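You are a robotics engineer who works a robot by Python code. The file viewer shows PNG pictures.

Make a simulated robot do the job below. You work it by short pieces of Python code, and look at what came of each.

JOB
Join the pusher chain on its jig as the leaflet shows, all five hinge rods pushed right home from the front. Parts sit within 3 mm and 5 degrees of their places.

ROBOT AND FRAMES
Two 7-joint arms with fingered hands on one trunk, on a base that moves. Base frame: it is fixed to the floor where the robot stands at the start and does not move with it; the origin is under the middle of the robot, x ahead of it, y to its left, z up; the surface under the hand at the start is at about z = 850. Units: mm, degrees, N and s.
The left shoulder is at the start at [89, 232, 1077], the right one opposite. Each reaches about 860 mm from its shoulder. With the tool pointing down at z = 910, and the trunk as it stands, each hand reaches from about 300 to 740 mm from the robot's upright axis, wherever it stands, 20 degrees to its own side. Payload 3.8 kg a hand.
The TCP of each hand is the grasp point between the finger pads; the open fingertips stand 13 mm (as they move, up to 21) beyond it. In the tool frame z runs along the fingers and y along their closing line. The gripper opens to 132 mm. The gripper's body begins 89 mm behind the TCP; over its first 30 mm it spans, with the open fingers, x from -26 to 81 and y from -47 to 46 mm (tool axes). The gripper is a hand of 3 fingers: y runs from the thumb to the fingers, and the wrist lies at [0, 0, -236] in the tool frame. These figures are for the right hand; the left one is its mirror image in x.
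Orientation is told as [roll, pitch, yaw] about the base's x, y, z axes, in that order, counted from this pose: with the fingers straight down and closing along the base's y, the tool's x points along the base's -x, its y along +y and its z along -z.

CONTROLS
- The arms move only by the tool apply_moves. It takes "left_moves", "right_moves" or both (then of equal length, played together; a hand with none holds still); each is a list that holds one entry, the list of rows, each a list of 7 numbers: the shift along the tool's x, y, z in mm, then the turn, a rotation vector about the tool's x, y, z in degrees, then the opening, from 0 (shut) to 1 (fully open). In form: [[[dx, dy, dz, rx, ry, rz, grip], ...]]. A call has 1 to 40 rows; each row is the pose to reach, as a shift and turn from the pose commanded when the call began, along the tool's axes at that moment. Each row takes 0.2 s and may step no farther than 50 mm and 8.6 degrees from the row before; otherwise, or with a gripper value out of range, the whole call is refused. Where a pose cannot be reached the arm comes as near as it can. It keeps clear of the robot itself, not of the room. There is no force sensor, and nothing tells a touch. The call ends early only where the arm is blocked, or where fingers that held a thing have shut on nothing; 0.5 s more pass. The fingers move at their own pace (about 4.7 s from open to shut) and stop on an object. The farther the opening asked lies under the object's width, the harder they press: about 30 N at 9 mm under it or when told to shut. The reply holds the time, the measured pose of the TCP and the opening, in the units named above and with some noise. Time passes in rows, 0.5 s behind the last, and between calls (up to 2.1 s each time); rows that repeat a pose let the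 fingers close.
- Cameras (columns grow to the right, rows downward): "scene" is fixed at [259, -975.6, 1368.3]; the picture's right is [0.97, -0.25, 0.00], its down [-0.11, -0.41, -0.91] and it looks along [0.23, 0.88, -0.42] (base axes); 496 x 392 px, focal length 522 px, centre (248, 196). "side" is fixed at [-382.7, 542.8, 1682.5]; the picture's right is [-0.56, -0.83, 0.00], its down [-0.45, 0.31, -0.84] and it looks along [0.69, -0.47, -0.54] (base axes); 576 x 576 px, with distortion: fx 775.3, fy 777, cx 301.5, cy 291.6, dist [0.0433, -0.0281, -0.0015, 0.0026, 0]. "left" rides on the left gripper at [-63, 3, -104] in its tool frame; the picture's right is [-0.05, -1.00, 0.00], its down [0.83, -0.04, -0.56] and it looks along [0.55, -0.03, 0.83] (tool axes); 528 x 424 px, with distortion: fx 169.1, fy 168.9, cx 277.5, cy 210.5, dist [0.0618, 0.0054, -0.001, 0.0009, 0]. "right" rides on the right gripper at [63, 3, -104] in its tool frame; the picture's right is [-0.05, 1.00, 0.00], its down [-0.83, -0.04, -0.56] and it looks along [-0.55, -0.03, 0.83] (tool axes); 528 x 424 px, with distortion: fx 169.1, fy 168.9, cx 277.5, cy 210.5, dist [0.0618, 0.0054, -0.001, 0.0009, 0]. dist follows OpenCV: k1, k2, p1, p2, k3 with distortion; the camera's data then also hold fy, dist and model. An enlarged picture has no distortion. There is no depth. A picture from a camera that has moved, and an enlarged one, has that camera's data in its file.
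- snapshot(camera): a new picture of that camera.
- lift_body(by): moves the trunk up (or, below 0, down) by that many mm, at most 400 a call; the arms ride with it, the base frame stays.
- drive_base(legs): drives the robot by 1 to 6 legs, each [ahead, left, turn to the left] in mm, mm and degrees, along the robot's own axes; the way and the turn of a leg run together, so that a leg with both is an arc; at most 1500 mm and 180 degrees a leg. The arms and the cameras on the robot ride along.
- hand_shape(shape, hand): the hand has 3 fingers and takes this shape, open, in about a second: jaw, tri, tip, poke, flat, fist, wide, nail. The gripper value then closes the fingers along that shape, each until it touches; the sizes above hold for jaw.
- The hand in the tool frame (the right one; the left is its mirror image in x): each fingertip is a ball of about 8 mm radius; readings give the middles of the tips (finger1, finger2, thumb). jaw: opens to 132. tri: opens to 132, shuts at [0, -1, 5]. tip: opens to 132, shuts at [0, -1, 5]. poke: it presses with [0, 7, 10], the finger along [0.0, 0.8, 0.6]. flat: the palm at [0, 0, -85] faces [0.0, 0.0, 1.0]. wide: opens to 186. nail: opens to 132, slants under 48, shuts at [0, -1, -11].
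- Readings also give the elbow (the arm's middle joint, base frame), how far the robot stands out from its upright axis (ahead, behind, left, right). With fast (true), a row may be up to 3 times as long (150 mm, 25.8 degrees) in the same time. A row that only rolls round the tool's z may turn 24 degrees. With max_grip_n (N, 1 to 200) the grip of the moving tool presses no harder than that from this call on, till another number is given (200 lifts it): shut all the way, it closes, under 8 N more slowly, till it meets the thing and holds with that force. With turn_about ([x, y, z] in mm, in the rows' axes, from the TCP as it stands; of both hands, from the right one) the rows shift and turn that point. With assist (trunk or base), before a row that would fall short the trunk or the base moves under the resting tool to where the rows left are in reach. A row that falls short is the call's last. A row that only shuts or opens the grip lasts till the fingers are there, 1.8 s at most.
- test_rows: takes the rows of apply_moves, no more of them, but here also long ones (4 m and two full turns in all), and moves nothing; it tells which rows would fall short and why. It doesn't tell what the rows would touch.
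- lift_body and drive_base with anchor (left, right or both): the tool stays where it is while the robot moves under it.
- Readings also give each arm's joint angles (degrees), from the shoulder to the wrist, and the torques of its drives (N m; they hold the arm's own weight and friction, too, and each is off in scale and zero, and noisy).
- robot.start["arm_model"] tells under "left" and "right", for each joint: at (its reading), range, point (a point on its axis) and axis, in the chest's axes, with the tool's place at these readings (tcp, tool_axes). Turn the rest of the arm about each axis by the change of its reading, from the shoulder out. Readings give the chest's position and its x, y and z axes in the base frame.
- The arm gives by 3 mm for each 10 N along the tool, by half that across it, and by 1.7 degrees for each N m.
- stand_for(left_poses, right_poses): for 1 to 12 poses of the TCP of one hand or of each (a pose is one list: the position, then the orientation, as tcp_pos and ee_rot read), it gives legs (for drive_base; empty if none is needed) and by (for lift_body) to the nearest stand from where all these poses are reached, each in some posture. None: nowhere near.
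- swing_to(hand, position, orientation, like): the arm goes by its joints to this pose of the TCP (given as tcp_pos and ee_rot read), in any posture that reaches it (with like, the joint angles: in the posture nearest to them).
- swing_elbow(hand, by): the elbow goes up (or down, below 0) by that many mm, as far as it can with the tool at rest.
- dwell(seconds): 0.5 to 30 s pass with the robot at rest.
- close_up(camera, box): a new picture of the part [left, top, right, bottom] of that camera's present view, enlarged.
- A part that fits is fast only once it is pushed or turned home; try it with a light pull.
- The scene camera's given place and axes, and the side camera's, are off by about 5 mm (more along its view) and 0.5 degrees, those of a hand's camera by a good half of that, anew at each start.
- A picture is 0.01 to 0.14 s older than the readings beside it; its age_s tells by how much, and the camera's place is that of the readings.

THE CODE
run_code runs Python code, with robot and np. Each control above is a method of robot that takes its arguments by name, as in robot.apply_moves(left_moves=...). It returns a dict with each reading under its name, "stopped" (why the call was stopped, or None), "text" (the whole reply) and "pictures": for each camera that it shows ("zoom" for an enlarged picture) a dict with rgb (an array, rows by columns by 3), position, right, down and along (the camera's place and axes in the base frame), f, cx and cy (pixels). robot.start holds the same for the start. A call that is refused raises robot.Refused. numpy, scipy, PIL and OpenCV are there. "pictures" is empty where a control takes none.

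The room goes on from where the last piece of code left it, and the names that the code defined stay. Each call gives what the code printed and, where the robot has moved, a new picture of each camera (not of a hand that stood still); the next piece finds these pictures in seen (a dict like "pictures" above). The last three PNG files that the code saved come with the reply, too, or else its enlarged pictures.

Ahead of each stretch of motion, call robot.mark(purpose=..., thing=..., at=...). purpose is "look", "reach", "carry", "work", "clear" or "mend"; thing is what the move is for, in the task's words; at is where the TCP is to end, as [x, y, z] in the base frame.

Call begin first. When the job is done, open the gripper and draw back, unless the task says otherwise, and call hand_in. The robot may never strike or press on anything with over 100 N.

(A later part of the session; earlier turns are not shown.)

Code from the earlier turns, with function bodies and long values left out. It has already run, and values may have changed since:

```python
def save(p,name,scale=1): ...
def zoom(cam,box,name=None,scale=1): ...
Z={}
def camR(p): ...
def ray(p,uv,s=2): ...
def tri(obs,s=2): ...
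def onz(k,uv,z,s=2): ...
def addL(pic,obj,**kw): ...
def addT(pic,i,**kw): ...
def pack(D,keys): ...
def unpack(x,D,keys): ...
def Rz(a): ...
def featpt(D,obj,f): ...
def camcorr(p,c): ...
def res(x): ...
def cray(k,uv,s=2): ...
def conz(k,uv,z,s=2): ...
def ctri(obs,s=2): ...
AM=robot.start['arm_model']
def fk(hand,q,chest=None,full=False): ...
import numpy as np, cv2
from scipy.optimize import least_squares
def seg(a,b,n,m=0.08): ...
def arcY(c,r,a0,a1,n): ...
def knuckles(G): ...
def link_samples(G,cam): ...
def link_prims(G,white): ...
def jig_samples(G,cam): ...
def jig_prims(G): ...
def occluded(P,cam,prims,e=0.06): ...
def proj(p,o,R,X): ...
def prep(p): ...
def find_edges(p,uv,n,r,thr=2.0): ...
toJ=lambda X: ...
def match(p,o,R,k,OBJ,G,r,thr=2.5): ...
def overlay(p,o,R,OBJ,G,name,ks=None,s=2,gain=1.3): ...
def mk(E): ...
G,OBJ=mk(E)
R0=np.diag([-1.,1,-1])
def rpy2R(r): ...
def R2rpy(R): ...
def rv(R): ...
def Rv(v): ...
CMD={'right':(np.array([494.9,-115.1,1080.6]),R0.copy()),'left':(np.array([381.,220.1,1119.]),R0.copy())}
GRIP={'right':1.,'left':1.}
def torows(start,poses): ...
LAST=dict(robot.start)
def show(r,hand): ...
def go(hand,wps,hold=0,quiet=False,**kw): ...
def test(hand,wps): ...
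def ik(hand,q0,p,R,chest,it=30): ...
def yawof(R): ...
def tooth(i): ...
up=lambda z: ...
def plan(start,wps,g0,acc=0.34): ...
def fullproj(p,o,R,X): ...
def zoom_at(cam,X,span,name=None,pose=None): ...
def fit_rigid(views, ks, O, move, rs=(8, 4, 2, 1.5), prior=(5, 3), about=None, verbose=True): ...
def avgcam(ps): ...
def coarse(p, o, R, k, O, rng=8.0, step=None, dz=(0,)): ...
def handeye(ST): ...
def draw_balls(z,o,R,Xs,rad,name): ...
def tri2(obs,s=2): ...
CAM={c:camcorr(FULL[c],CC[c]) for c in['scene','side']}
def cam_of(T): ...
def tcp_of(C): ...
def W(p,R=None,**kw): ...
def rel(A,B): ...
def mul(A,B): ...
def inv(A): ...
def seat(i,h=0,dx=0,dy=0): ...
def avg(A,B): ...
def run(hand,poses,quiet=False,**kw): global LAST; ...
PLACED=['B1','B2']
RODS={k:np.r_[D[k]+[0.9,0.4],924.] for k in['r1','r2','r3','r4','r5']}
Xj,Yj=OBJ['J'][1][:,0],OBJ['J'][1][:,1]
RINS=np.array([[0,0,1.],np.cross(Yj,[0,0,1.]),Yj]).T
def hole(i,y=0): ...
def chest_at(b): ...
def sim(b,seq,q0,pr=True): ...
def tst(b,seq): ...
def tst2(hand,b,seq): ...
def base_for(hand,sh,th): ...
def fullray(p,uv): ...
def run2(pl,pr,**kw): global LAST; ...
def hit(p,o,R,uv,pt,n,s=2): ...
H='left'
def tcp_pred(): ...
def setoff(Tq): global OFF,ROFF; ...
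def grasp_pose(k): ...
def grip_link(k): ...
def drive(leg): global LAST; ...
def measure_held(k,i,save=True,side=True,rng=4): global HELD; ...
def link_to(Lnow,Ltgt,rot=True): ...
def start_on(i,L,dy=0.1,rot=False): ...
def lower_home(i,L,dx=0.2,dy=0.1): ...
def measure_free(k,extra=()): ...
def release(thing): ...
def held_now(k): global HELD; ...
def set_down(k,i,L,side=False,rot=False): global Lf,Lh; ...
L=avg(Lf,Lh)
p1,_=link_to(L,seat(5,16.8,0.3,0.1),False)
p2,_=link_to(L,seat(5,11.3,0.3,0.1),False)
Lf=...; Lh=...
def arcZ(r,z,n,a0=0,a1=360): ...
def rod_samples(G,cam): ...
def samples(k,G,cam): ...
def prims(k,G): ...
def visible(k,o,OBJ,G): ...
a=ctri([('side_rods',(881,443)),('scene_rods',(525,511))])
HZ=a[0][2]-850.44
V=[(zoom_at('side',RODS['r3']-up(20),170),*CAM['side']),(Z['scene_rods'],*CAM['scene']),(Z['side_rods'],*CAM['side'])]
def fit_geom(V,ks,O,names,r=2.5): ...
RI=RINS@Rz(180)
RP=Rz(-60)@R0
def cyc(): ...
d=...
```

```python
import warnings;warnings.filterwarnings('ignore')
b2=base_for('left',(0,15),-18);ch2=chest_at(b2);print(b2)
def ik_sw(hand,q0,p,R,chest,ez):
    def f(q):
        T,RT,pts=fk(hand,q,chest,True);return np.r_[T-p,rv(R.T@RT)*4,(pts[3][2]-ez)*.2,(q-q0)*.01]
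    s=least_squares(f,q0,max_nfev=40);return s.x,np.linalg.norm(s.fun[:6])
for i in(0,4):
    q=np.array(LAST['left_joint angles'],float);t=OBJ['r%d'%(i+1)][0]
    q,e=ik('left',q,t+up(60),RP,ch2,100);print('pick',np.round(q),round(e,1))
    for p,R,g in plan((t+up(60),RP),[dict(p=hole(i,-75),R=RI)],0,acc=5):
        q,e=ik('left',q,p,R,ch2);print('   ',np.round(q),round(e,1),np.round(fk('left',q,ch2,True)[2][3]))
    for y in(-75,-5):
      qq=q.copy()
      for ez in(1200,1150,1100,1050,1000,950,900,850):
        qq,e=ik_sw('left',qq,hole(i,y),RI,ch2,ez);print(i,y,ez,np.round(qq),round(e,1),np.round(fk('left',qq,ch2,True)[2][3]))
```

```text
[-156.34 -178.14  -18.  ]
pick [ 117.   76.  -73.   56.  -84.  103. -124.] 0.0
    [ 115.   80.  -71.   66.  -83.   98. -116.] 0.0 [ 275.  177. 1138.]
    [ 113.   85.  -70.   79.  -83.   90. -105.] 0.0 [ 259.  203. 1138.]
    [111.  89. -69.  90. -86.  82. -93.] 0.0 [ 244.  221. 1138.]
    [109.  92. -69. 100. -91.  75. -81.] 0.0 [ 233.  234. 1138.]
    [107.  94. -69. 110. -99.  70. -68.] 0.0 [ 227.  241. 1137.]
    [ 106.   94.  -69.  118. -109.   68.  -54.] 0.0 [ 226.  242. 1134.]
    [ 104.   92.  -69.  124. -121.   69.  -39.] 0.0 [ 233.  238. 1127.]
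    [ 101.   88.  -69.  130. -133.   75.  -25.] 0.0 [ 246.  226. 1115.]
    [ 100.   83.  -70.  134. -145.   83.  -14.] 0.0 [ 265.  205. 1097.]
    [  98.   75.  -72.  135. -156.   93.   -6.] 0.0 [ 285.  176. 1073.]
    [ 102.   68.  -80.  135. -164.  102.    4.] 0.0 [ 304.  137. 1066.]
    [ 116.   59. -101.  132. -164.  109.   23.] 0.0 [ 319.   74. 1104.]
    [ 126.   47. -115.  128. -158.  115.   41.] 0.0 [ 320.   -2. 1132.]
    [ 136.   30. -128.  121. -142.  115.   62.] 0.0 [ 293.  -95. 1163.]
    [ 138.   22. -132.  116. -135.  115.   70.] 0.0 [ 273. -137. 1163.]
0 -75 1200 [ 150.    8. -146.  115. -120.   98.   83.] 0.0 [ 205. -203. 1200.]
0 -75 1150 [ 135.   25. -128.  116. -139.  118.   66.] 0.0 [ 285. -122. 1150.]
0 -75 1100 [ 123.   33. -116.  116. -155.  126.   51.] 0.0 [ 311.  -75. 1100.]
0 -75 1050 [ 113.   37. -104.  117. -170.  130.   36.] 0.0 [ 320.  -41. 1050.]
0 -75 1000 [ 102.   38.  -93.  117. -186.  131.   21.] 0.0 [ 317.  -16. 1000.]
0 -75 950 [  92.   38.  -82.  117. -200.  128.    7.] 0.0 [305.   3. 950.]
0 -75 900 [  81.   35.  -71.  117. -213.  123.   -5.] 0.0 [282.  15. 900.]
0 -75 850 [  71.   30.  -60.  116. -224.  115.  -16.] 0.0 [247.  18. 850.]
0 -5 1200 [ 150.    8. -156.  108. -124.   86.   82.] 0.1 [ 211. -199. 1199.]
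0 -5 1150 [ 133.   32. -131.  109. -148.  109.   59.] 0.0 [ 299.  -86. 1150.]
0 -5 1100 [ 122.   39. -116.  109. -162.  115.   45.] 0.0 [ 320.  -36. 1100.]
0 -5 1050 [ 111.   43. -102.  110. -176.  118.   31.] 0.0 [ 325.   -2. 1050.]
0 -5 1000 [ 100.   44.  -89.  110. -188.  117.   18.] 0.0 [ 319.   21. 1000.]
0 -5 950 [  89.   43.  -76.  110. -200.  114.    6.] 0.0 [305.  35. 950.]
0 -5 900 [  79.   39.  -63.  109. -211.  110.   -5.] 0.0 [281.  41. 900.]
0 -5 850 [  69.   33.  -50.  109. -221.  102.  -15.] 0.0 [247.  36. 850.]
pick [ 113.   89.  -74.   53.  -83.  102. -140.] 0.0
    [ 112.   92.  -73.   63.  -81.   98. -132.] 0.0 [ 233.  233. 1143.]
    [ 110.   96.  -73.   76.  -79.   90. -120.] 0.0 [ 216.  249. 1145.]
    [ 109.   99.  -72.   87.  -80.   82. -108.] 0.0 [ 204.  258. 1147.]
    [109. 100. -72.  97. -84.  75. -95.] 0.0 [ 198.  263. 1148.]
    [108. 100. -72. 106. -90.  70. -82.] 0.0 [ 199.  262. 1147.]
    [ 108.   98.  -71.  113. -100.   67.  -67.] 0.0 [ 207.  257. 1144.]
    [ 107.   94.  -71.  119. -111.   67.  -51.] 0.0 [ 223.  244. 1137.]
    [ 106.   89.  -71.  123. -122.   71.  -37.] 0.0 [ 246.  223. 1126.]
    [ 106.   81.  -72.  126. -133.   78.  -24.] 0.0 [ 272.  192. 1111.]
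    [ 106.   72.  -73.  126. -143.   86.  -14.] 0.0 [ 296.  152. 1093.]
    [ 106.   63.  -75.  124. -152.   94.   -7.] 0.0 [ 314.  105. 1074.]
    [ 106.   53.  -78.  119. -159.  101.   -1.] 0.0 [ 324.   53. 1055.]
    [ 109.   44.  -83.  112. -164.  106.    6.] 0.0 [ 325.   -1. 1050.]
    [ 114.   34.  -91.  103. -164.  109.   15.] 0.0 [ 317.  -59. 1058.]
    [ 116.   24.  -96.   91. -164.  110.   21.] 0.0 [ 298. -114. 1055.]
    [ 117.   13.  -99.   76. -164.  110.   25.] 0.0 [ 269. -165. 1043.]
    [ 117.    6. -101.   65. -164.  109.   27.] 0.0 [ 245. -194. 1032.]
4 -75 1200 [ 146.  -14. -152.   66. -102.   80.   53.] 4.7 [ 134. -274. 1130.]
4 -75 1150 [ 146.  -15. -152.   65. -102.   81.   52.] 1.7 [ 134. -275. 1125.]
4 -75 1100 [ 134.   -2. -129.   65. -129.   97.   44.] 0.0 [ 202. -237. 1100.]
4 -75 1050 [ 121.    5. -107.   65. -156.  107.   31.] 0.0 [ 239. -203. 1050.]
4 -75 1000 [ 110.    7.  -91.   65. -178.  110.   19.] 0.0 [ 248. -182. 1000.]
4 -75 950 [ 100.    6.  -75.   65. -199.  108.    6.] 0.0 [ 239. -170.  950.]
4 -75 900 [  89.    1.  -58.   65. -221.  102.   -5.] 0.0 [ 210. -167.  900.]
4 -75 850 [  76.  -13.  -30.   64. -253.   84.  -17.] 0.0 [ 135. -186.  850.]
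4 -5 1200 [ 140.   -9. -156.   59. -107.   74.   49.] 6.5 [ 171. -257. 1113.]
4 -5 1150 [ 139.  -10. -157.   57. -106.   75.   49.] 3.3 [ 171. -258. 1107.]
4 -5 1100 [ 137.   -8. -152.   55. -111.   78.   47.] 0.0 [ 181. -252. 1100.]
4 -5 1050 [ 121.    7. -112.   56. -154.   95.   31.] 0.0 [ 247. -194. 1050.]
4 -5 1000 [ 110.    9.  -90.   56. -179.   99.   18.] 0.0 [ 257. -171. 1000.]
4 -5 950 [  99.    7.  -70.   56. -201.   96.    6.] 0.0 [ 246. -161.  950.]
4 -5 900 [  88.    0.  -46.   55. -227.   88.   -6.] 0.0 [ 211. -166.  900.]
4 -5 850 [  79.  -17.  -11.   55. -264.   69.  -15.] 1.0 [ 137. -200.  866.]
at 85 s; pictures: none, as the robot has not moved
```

```python
rg=np.array(AM['left']['range'])
def best_margin(p,R,ch,q0):
    def f(q):
        T,RT=fk('left',q,ch);m=np.minimum(q-rg[:,0],rg[:,1]-q);return np.r_[T-p,rv(R.T@RT)*4,np.exp(-m/8)*2]
    s=least_squares(f,q0,max_nfev=60);q=s.x;return np.minimum(q-rg[:,0],rg[:,1]-q).min(),q,np.linalg.norm(s.fun[:6])
for sh in[(0,15),(-25,0),(-15,-25),(0,-50),(15,-75)]:
    for th in(-30,-18,-5):
        b=base_for('left',sh,th);ch=chest_at(b);out=[]
        for i,y in[(0,-75),(2,-75),(4,-75),(4,-5)]:
            m,q,e=best_margin(hole(i,y),RI,ch,np.array([135,20,-125,100,-140,105,55.]));out.append(round(m,1) if e<1 else -99)
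            if i==0: q0_=q
        print(sh,th,np.round(b),out,np.round(q0_),round(np.linalg.norm(OBJ['r5'][0]+up(48+236)-np.r_[sh,1077])),flush=True)
```

```text
(0, 15) -30 [-193. -141.  -30.] [np.float64(5.5), np.float64(10.7), np.float64(16.0), np.float64(21.8)] [ 140.   28. -142.  116. -129.  109.   75.] 579
(0, 15) -18 [-156. -178.  -18.] [np.float64(7.5), np.float64(12.9), np.float64(16.8), np.float64(22.4)] [ 145.   15. -139.  115. -126.  107.   78.] 579
(0, 15) -5 [-109. -208.   -5.] [np.float64(11.0), np.float64(14.9), np.float64(11.8), np.float64(15.0)] [ 152.    1. -136.  115. -123.  103.   80.] 579
(-25, 0) -30 [-218. -156.  -30.] [np.float64(5.2), np.float64(11.0), np.float64(17.2), np.float64(21.2)] [ 138.   34. -141.  115. -136.  110.   71.] 607
(-25, 0) -18 [-181. -193.  -18.] [np.float64(7.6), np.float64(12.9), np.float64(18.0), np.float64(21.7)] [ 142.   21. -139.  115. -133.  107.   74.] 607
(-25, 0) -5 [-134. -223.   -5.] [np.float64(10.1), np.float64(15.4), np.float64(14.6), np.float64(17.1)] [ 148.    7. -137.  115. -130.  104.   77.] 607
(-15, -25) -30 [-208. -181.  -30.] [np.float64(3.4), np.float64(9.4), np.float64(14.9), np.float64(20.3)] [ 138.   36. -143.  121. -136.  112.   75.] 606
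(-15, -25) -18 [-171. -218.  -18.] [np.float64(5.6), np.float64(11.6), np.float64(16.2), np.float64(20.8)] [ 143.   22. -141.  120. -133.  109.   78.] 606
(-15, -25) -5 [-124. -248.   -5.] [np.float64(8.2), np.float64(14.5), np.float64(16.1), np.float64(21.0)] [ 149.    8. -139.  120. -130.  105.   81.] 606
(0, -50) -30 [-193. -206.  -30.] [np.float64(1.3), np.float64(7.7), np.float64(12.9), np.float64(18.0)] [ 139.   36. -146.  126. -135.  114.   81.] 603
(0, -50) -18 [-156. -243.  -18.] [np.float64(3.3), np.float64(9.9), np.float64(14.6), np.float64(18.8)] [ 143.   22. -144.  126. -133.  111.   83.] 603
(0, -50) -5 [-109. -273.   -5.] [np.float64(6.2), np.float64(13.0), np.float64(15.6), np.float64(19.9)] [ 149.    7. -141.  126. -129.  107.   87.] 603
(15, -75) -30 [-178. -231.  -30.] [np.float64(-1.0), np.float64(6.0), np.float64(11.1), np.float64(14.9)] [ 139.   36. -148.  131. -134.  116.   86.] 600
(15, -75) -18 [-141. -268.  -18.] [np.float64(1.0), np.float64(8.1), np.float64(13.2), np.float64(16.0)] [ 144.   22. -146.  131. -132.  113.   89.] 600
(15, -75) -5 [ -94. -298.   -5.] [np.float64(4.0), np.float64(11.5), np.float64(15.0), np.float64(17.7)] [ 150.    7. -143.  131. -129.  109.   93.] 600
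at 85 s; pictures: none, as the robot has not moved
```

```python
b2=base_for('left',(-12,8),-8)
bb=np.array(LAST['robot x, y, heading'])-[1.8,2.4,0.1];Bn=(np.r_[bb[:2],0],Rz(bb[2]));B=(np.r_[b2[:2],0],Rz(b2[2]))
ps=[(*mul(Bn,rel(B,(p,R))),0.) for n,p,R in cyc()]
t=robot.test_rows(left_moves=[torows(CMD[H],ps)])['text'].split('\n')[0];print(b2,t);assert t.startswith('every')
dth=b2[2]-bb[2];d=Rz(-dth/2)@rel(Bn,B)[0]/np.sinc(np.radians(dth)/2/np.pi);print(d,dth)
p0=release('second white pusher link')
r=go(H,[dict(p=p0+up(62))],quiet=True)
robot.mark(purpose='reach',thing='first hinge rod',at=(OBJ['r1'][0]+up(13)).tolist())
r=drive([float(d[0]),float(d[1]),float(dth)])
r=robot.hand_shape(shape='tri',hand='left');LAST=r;GRIP[H]=1.;show(r,H)
```

```text
[-132.42 -209.36   -8.  ] every row is in reach
[-170.87 -100.83    0.  ] 16.3
t 89.5 stopped None
 cmd [ 153.47 -582.35 1000.  ] [  0.61   0.15 -88.77]
  tcp_pos [153.9, -579.9, 1000.8]
  ee_rot [0.6, 0.1, -88.8]
  opening 69.3
  fingertips [[11.6, 43.0, 4.4], [-11.4, 42.0, 4.9], [-0.6, -44.3, 3.9]]
  joint angles [125.8, 112.0, -69.8, 131.2, 119.7, -100.0, 41.3]
  joint torques [5.41, -1.26, 5.0, -3.01, 0.0, 0.13, -0.2]
  elbow [-80.3, -759.2, 1169.2]
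  chest [-90.1, -209.6, 1064.0] base [-131.8, -203.9, -8.7]
t 89.5 stopped None
 cmd [ 423.45 -335.99  974.78] [  0.02   0.28 -64.91]
  tcp_pos [427.3, -331.2, 975.0]
  ee_rot [0.0, 0.2, -64.3]
  opening 69.6
  fingertips [[-11.8, 42.0, 6.0], [12.2, 43.5, 4.9], [-0.1, -44.0, 4.4]]
  joint angles [129.4, 26.8, -70.8, 57.8, -82.1, 101.6, -85.1]
  joint torques [17.44, 3.19, 5.03, -0.38, -0.12, -0.09, -0.1]
  elbow [295.8, -70.3, 1147.9]
  chest [-90.1, -209.6, 1064.0] base [-131.8, -203.9, -8.7]
t 90.5 stopped None
 cmd [ 423.45 -335.99  974.78] [  0.02   0.28 -64.91]
  tcp_pos [427.4, -331.0, 974.8]
  ee_rot [0.0, 0.2, -64.3]
  opening 131.3
  fingertips [[-11.8, 73.1, 5.2], [11.9, 73.8, 4.8], [-0.1, -74.2, 4.1]]
  joint angles [129.4, 26.8, -70.8, 57.8, -82.1, 101.5, -85.1]
  joint torques [17.57, 3.9, 5.13, -0.65, -0.03, -0.07, -0.06]
  elbow [294.5, -70.2, 1147.3]
  chest [-90.0, -209.5, 1064.0] base [-132.3, -204.0, -8.7]
at 90 s; pictures: scene, right, left, side
```

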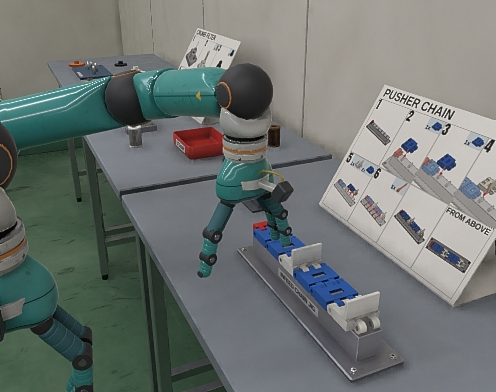

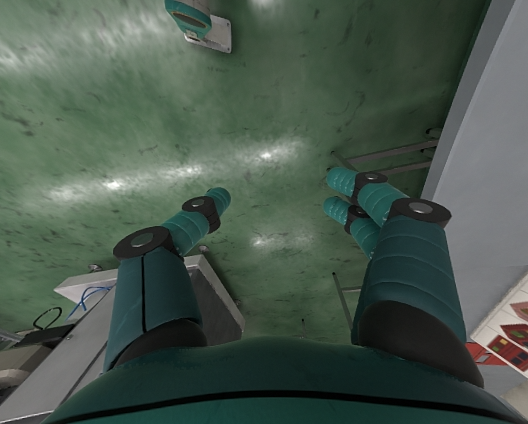

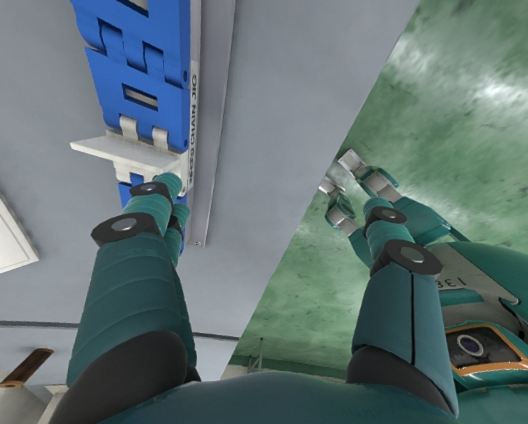

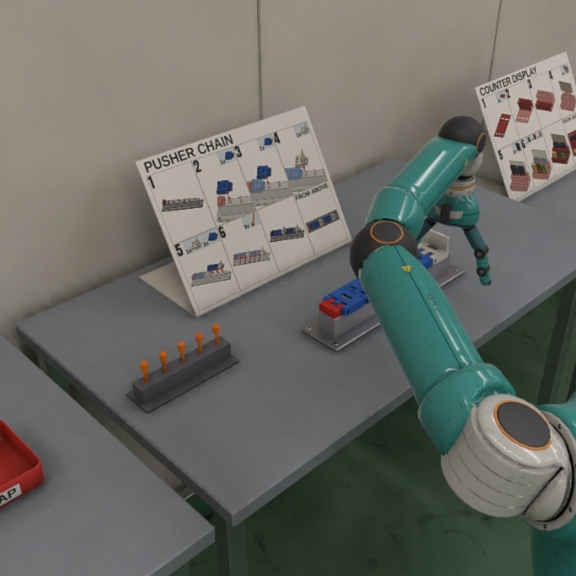

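```python
CMD[H]=(np.array([427.4,-331.1,974.8]),Rz(0.45)@CMD[H][1]);OFF=np.array([-2.,0,1.8]);ROFF=Rv([-.17,.05,.15])
def locate(targets,k0,ks=None,rng=6,prior=(3,.3),O=None,save=None):
    O=O or OBJ;o,R=cam_of(tcp_pred());zs=[zoom_at(H,X,s,pose=(o,R)) for X,s in targets]
    if rng: o=o-coarse(zs[0],o,R,k0,O,rng=rng)
    o,R=fit_rigid([(zs[0],o,R)],[k0],O,'cam',rs=(7,4,2),prior=(4,.15),about=O[k0][0],verbose=False)
    o,R=fit_rigid([(z,o,R) for z in zs],ks or [k for k in O if k!='H'],O,'cam',rs=(6,4,2,1.5),prior=prior,about=O[k0][0])
    setoff(tcp_of((o,R)))
    if save: overlay(zs[0],o,R,O,G,save)
    return zs
locate([(seat(3,8)[0],110),(seat(4,8)[0],90)],'B3')
t=OBJ['r1'][0]
r=go(H,[W(np.r_[t[:2],975],RP,b=28,g=26/132,v=30),W(t+up(31),v=12)],hold=1)
zoom_at('scene',t+up(30),150,'a.png');zoom_at('side',t+up(30),160,'b.png');zoom_at(H,t+up(15),90,'c.png',pose=cam_of(tcp_pred()));
```

```text
fit cam ['B1', 'B2', 'B3', 'B4', 'W1', 'W2', 'J', 'r1', 'r2', 'r3', 'r4', 'r5'] n 554 med 0.20 dx [-0.15 -0.1   0.23 -0.03  0.15  0.06] sd [0.04 0.03 0.06 0.06 0.05 0.03]
 OFF [-3.52  0.59  1.46] [-0.16  0.06  0.3 ] model-reading [-3.52  0.49  1.46]
t 94.7 stopped None
 cmd [563.73  55.44 940.12] [  0.14   0.11 -60.3 ]
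  tcp_pos [561.4, 55.6, 938.9]
  ee_rot [-0.1, 0.2, -60.1]
  opening 25.1
  fingertips [[-11.8, 21.2, 5.2], [12.0, 21.4, 5.3], [-0.4, -22.4, 4.0]]
  joint angles [114.7, 64.1, -69.5, 53.2, -87.6, 100.7, -126.0]
  joint torques [15.53, 3.68, 5.11, -0.3, -0.05, -0.18, -0.12]
  elbow [283.8, 147.3, 1120.9]
  chest [-89.9, -209.5, 1064.0] base [-132.3, -204.0, -8.7]
at 95 s; pictures: scene, left, side, a.png, b.png, c.png
```

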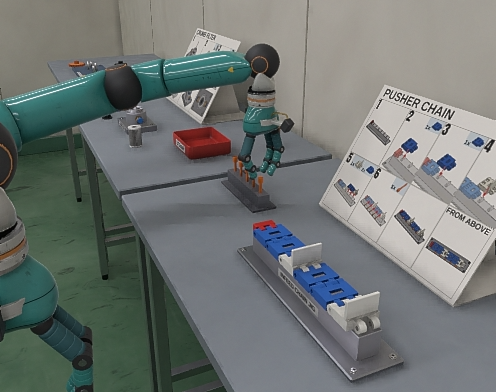

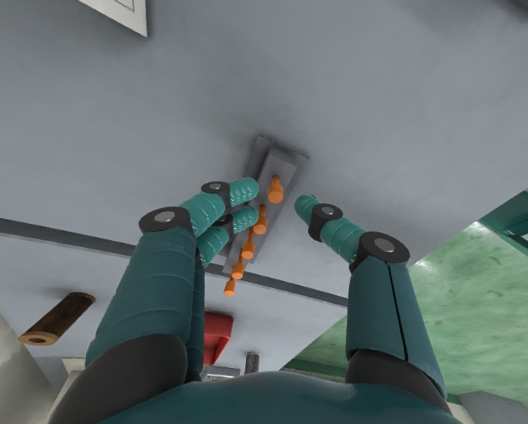

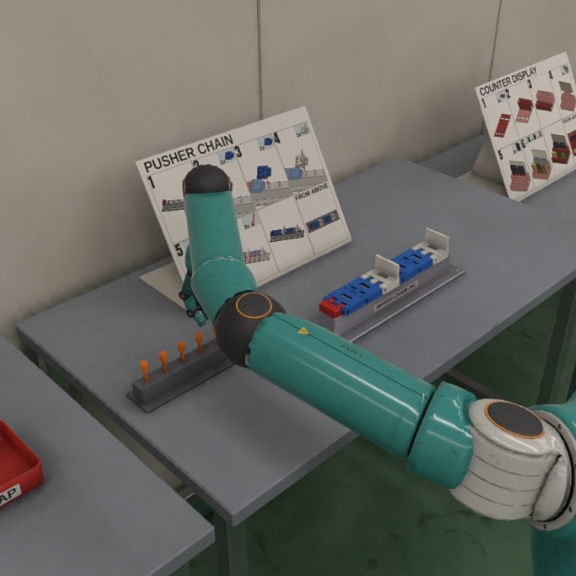

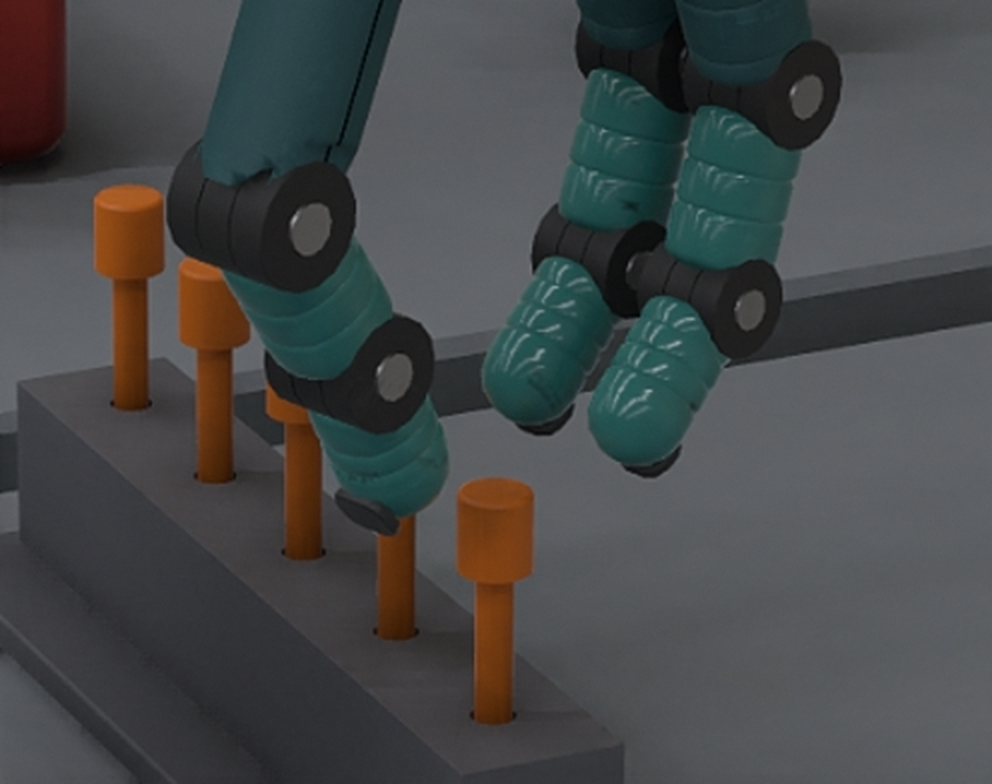

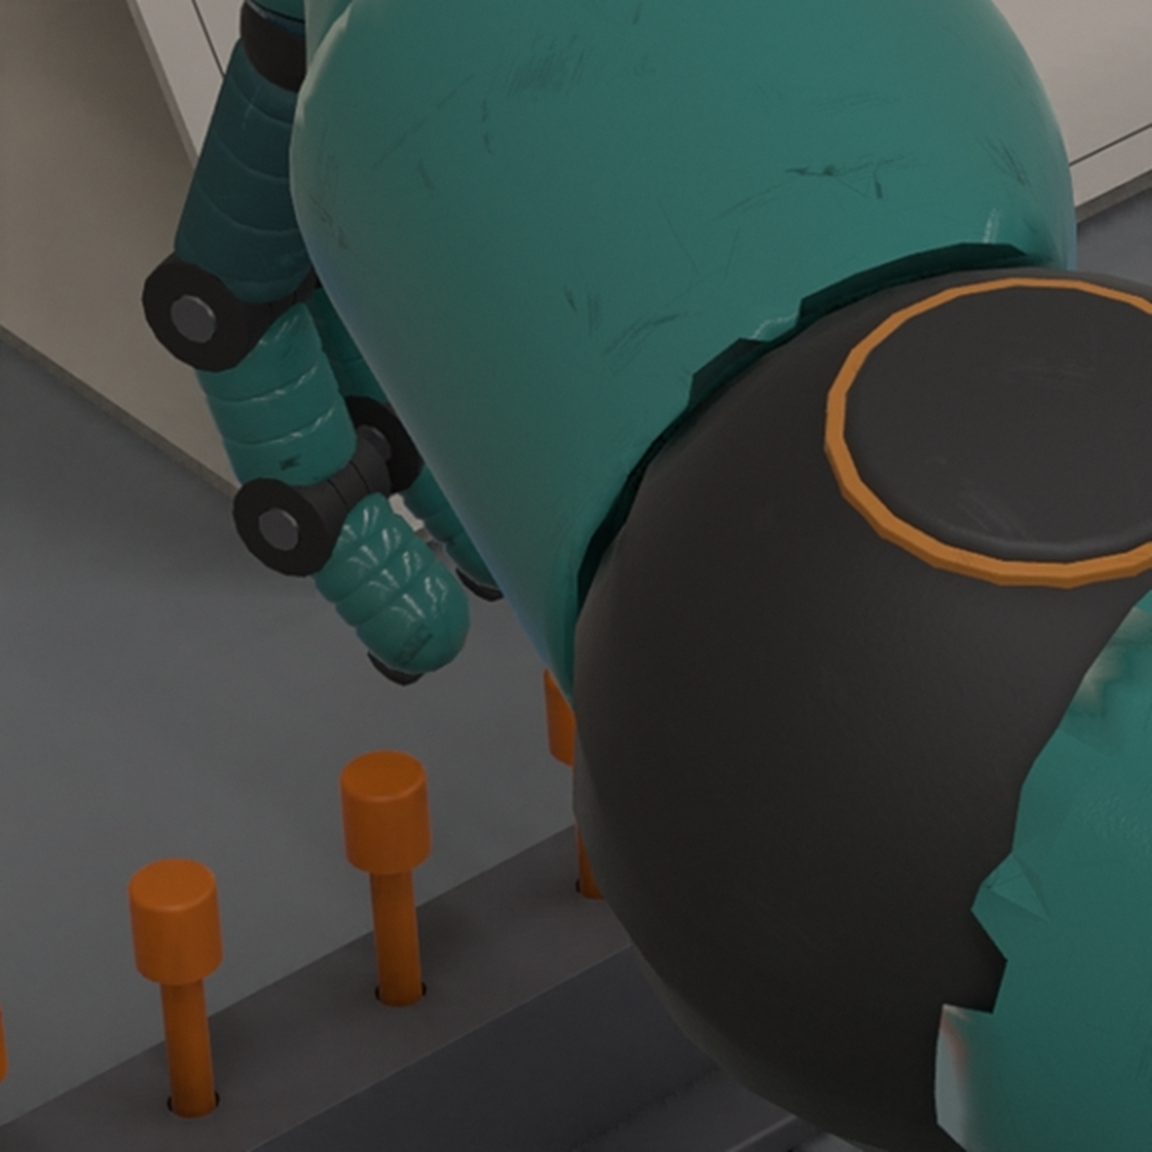

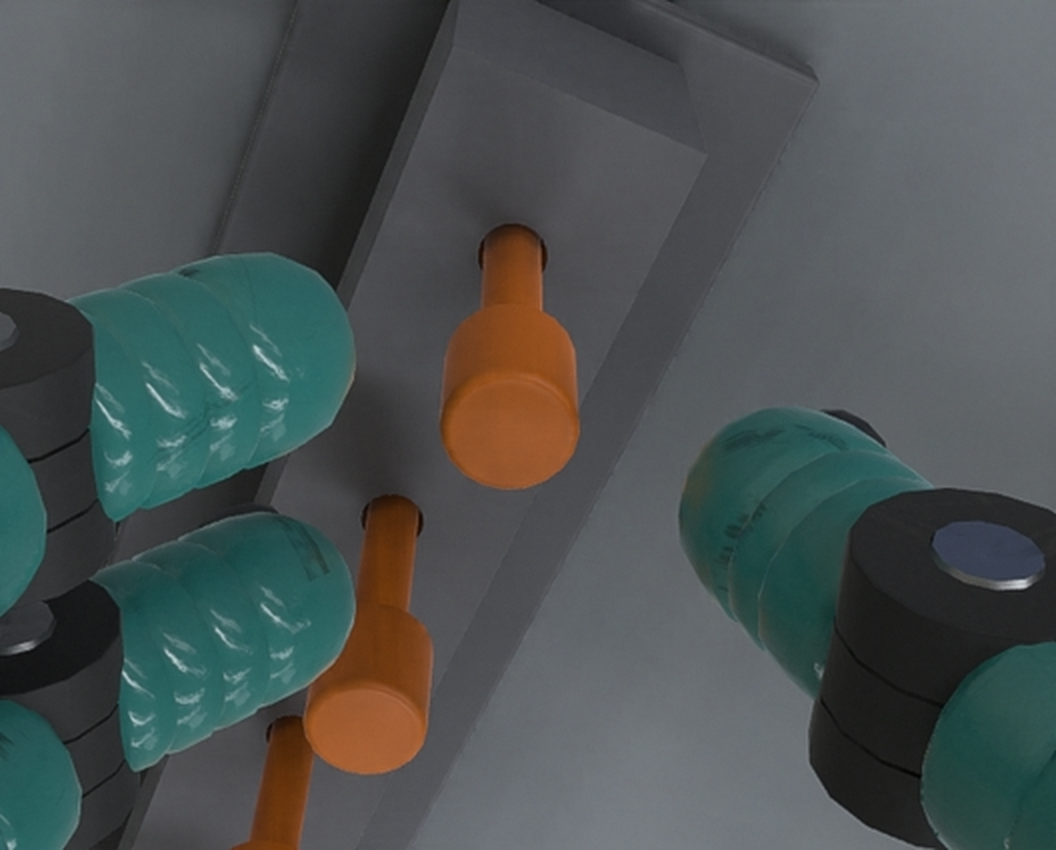

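```python
def locate_rods(k,save='a.png'):
    ks=[q for q in RODS if q>=k];o,R=cam_of(tcp_pred());z=zoom_at(H,OBJ[k][0]+up(5)-Xj*(12 if k!='r5' else 0),95,pose=(o,R));zs=[z]
    if len(ks)>2: zs.append(zoom_at(H,OBJ[ks[-2]][0],100,pose=(o,R)))
    o=o-coarse(z,o,R,k,OBJ,rng=5,dz=(-2,0,2))
    o,R=fit_rigid([(z,o,R)],[k],OBJ,'cam',rs=(7,4,2),prior=(4,.02),about=OBJ[k][0],verbose=False)
    o,R=fit_rigid([(q,o,R) for q in zs],ks,OBJ,'cam',rs=(8,5,3,2),prior=(3,.03),about=OBJ[k][0])
    setoff(tcp_of((o,R)));print('rod in tool',rel(tcp_pred(),OBJ[k])[0])
    if save: overlay(z,o,R,OBJ,G,save)
    return z,o,R
z,o,R=locate_rods('r1')
Tp=tcp_pred()
zc=zoom_at(H,OBJ['r1'][0]+up(15),90,pose=(o,R));zsn=zoom_at('scene',OBJ['r1'][0]+up(30),150)
tips=[Tp[0]+Tp[1]@np.array(q) for q in LAST['left_fingertips']]
draw_balls(zc,o,R,tips,8,'b.png');draw_balls(zsn,*CAM['scene'],tips,8,'c.png')
```

```text
fit cam ['r1', 'r2', 'r3', 'r4', 'r5'] n 399 med 0.39 dx [ 0.53 -0.68  1.58  0.18  0.02 -0.14] sd [0.05 0.07 0.13 0.04 0.03 0.01]
 OFF [-5.01  0.02 -0.2 ] [0.02 0.08 0.16] model-reading [-2.67 -0.13  1.02]
rod in tool [-0.33  1.53 29.34]
at 95 s; pictures: a.png, b.png, c.png
```

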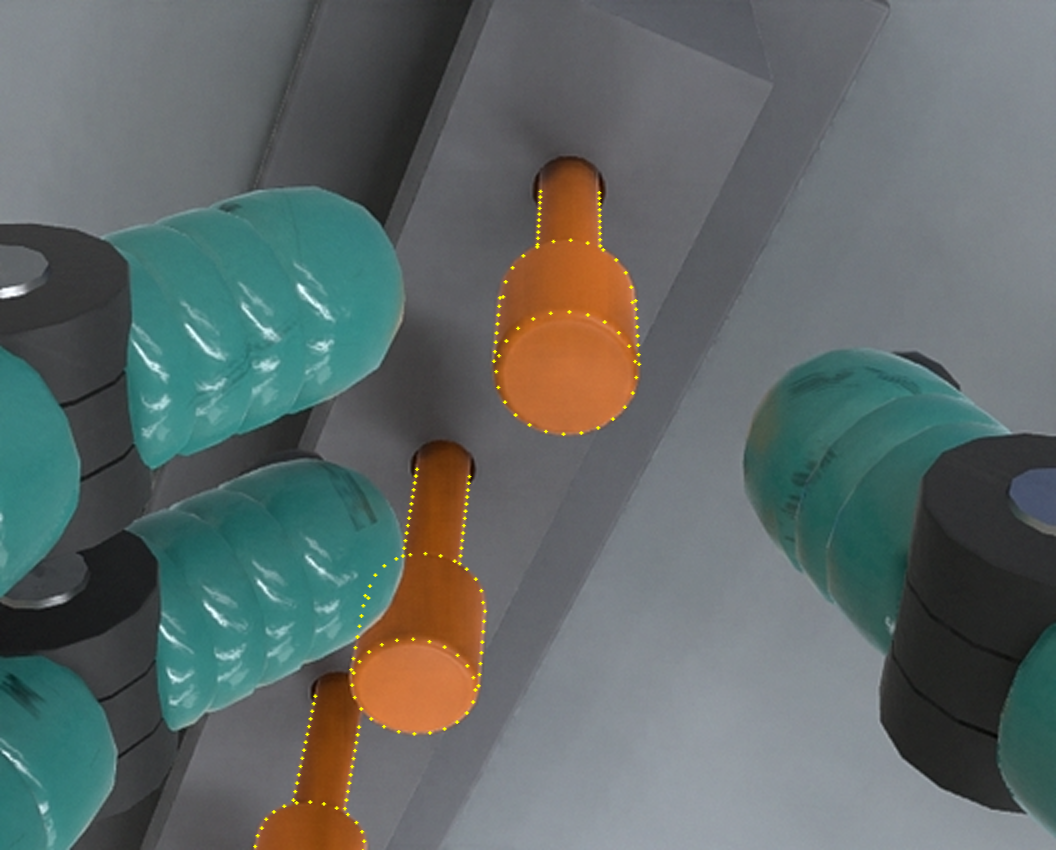

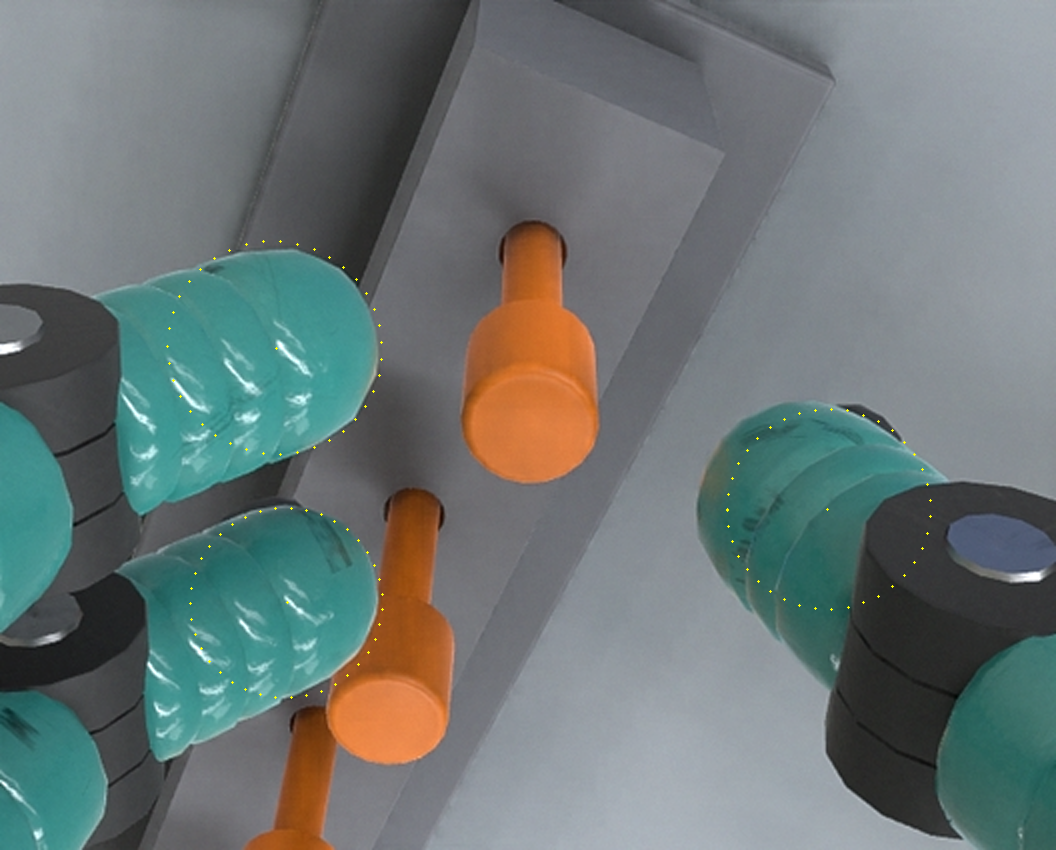

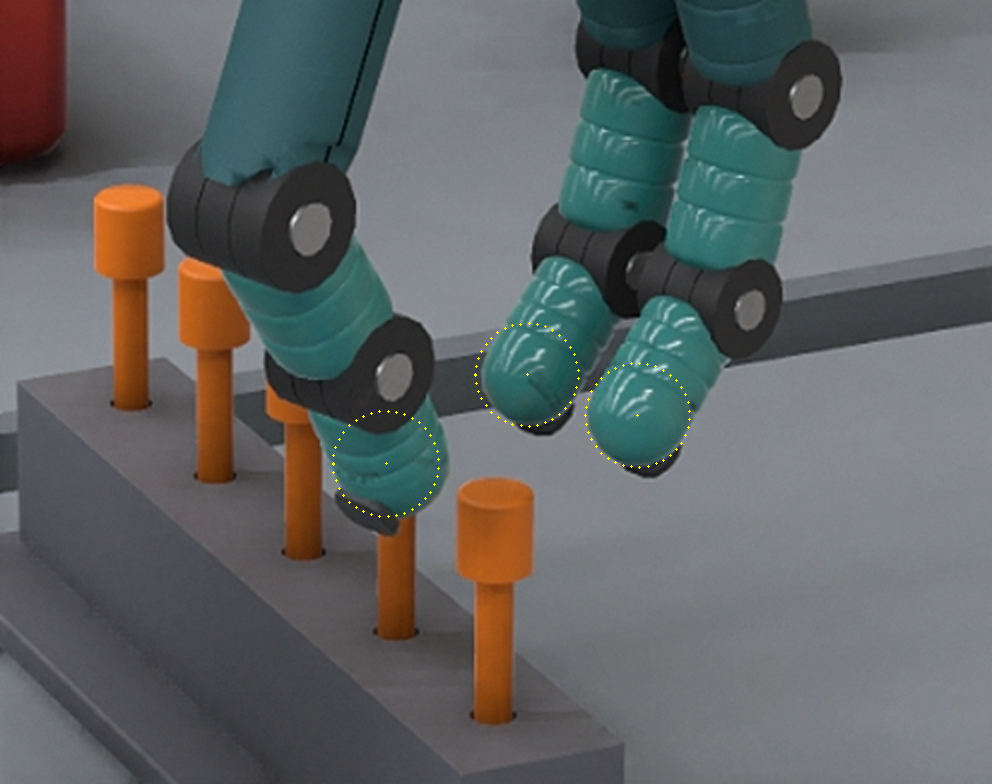

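```python
RG=np.array([0,4.0,12.7])
def rod_grasp(k): return OBJ[k][0]-RP@RG
r=go(H,[W(rod_grasp('r1')+up(6),RP,g=15/132,v=8,b=4),W(rod_grasp('r1'),v=5)],quiet=True)
z,o,R=locate_rods('r1');print(r['left_opening'],r['left_fingertips'])
```

```text
fit cam ['r1', 'r2', 'r3', 'r4', 'r5'] n 378 med 0.46 dx [-0.55  0.67 -1.5   0.63 -0.   -0.19] sd [0.06 0.11 0.14 0.04 0.03 0.02]
 OFF [-5.73  2.39 -2.64] [ 0.64  0.08 -0.03] model-reading [-2.47  1.81 -0.46]
rod in tool [-2.5   3.39 10.26]
14.5 [[-12.9, 14.1, 5.2], [11.4, 13.8, 5.2], [-0.1, -14.6, 3.6]]
at 96 s; pictures: scene, left, side, a.png
```

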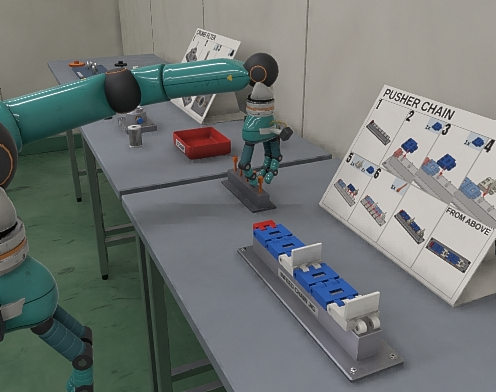

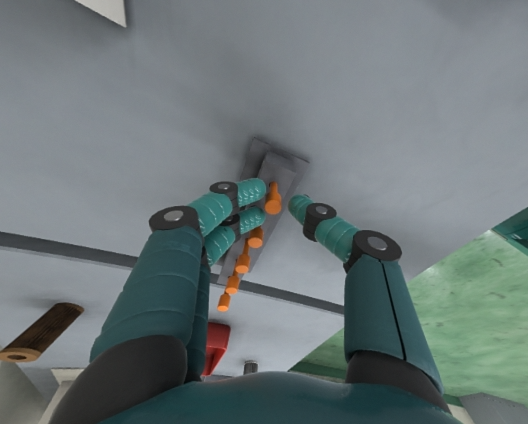

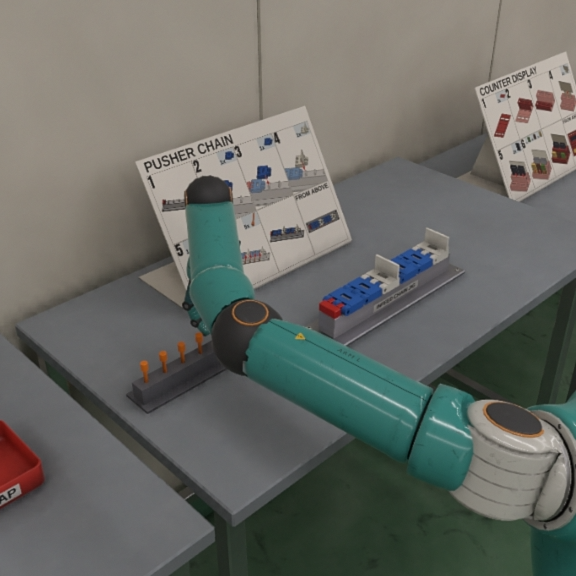

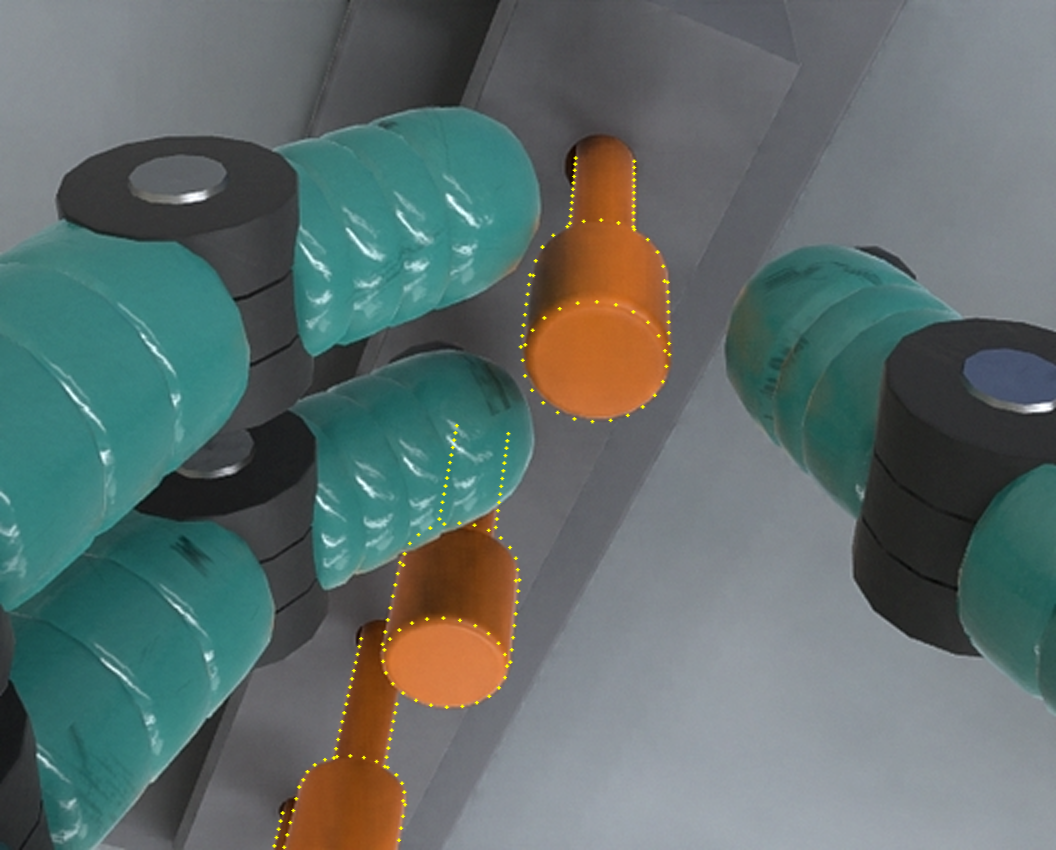

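```python
hd=OBJ['r1'][0]-OBJ['r5'][0];OBJ['H']=(np.r_[OBJ['r3'][0][:2],850.44],Rz(np.degrees(np.arctan2(hd[1],hd[0]))))
toH=lambda X:OBJ['H'][1].T@(X-OBJ['H'][0])
for a,b in[((991,438),(503,550)),((907,379),(609,531)),((1063,578),(451,690))]: X,e=ctri([('side_rods',a),('scene_rods',b)]);print(toH(X),e)
print(toH(conz('scene_rods',(213,294),886.5)))
G.update(hx=90.,hy=13.,hz=36.)
def holder_samples(G):
    x,y,z=G['hx'],G['hy'],G['hz'];S=[]
    for s in(-1,1):
        S+=[seg((-x,s*y,z),(x,s*y,z),70,.01),seg((s*x,-y,z),(s*x,y,z),14)]
        for q in(-1,1): S.append(seg((s*x,q*y,6),(s*x,q*y,z),10))
    return np.vstack(S)
def samples(k,G,cam): return jig_samples(G,cam) if k=='J' else rod_samples(G,cam) if k[0]=='r' else holder_samples(G) if k=='H' else link_samples(G,cam)
def prims(k,G):
    if k[0]=='r': return [('cy',(0,0),G['rh']-.3,-G['lh']+.3,-.3),('cy',(0,0),G['rs'],-1,G['ls']-G['lt']),('cy',(0,0),G['rt'],0,G['ls'])]
    if k=='H': return [('box',(-G['hx'],-G['hy'],0),(G['hx'],G['hy'],G['hz']))]
    return jig_prims(G) if k=='J' else link_prims(G,k[0]=='W')
X,e=ctri([('side_rods',(991,438)),('scene_rods',(503,550))]);G['hx'],G['hy']=toH(X)[0],-toH(X)[1]
for it in range(3):
    fit_geom(V,['H'],OBJ,['hx','hy','hz']);OBJ['H']=fit_rigid(V,['H'],OBJ,'H',rs=(2,),prior=([1,1,.01],[.01,.01,.5]),verbose=it==2)
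zs=[zoom_at(H,OBJ['r1'][0]-up(15)+Xj*5,100,pose=(o,R)),zoom_at(H,OBJ['r3'][0]-up(5),110,pose=(o,R))]
o,R=fit_rigid([(q,o,R) for q in zs],['H','r2','r3','r4','r5'],OBJ,'cam',rs=(8,5,3,2),prior=(3,.5),about=OBJ['r1'][0])
setoff(tcp_of((o,R)));print('rod nominal in tool',rel(tcp_pred(),OBJ['r1'])[0])
zsn=zoom_at('scene',OBJ['r1'][0]+up(10),130);O=dict(OBJ)
O['r1']=fit_rigid([(zs[0],o,R),(zsn,*CAM['scene'])],['r1'],O,'r1',rs=(8,5,3,2));print('rod in tool',rel(tcp_pred(),O['r1'])[0])
overlay(zs[0],o,R,O,G,'a.png');overlay(zs[1],o,R,O,G,'b.png');overlay(zsn,*CAM['scene'],O,G,'c.png')
```

```text
[ 89.74 -14.    35.87] [0.18, 0.18]
[90.03 13.74 35.86] [0.01, 0.01]
[ 94.74 -29.44   4.87] [0.09, 0.09]
[-88.89 -14.23  36.06]
{'hx': np.float64(89.98), 'hy': np.float64(14.05), 'hz': np.float64(35.96)}
{'hx': np.float64(89.98), 'hy': np.float64(14.05), 'hz': np.float64(35.95)}
{'hx': np.float64(89.98), 'hy': np.float64(14.05), 'hz': np.float64(35.95)}
 fit H ['H'] n 487 med 0.05 dx [ 0.01 -0.   -0.   -0.   -0.   -0.  ] sd [0.02 0.02 0.01 0.01 0.01 0.01]
 fit cam ['H', 'r2', 'r3', 'r4', 'r5'] n 366 med 0.43 dx [ 0.84 -2.15  2.43 -0.62  0.1   0.07] sd [0.05 0.06 0.1  0.04 0.05 0.02]
 OFF [-4.87  0.34 -0.2 ] [0.02 0.18 0.04] model-reading [-1.62 -0.24  1.98]
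rod nominal in tool [-0.22  3.74 12.7 ]
 fit r1 ['r1'] n 139 med 0.27 dx [-0.31 -0.61 -0.34  0.92  0.84  0.02] sd [0.02 0.04 0.07 0.17 0.08 3.  ]
rod in tool [-0.59  3.17 13.04]
at 96 s; pictures: a.png, b.png, c.png
```

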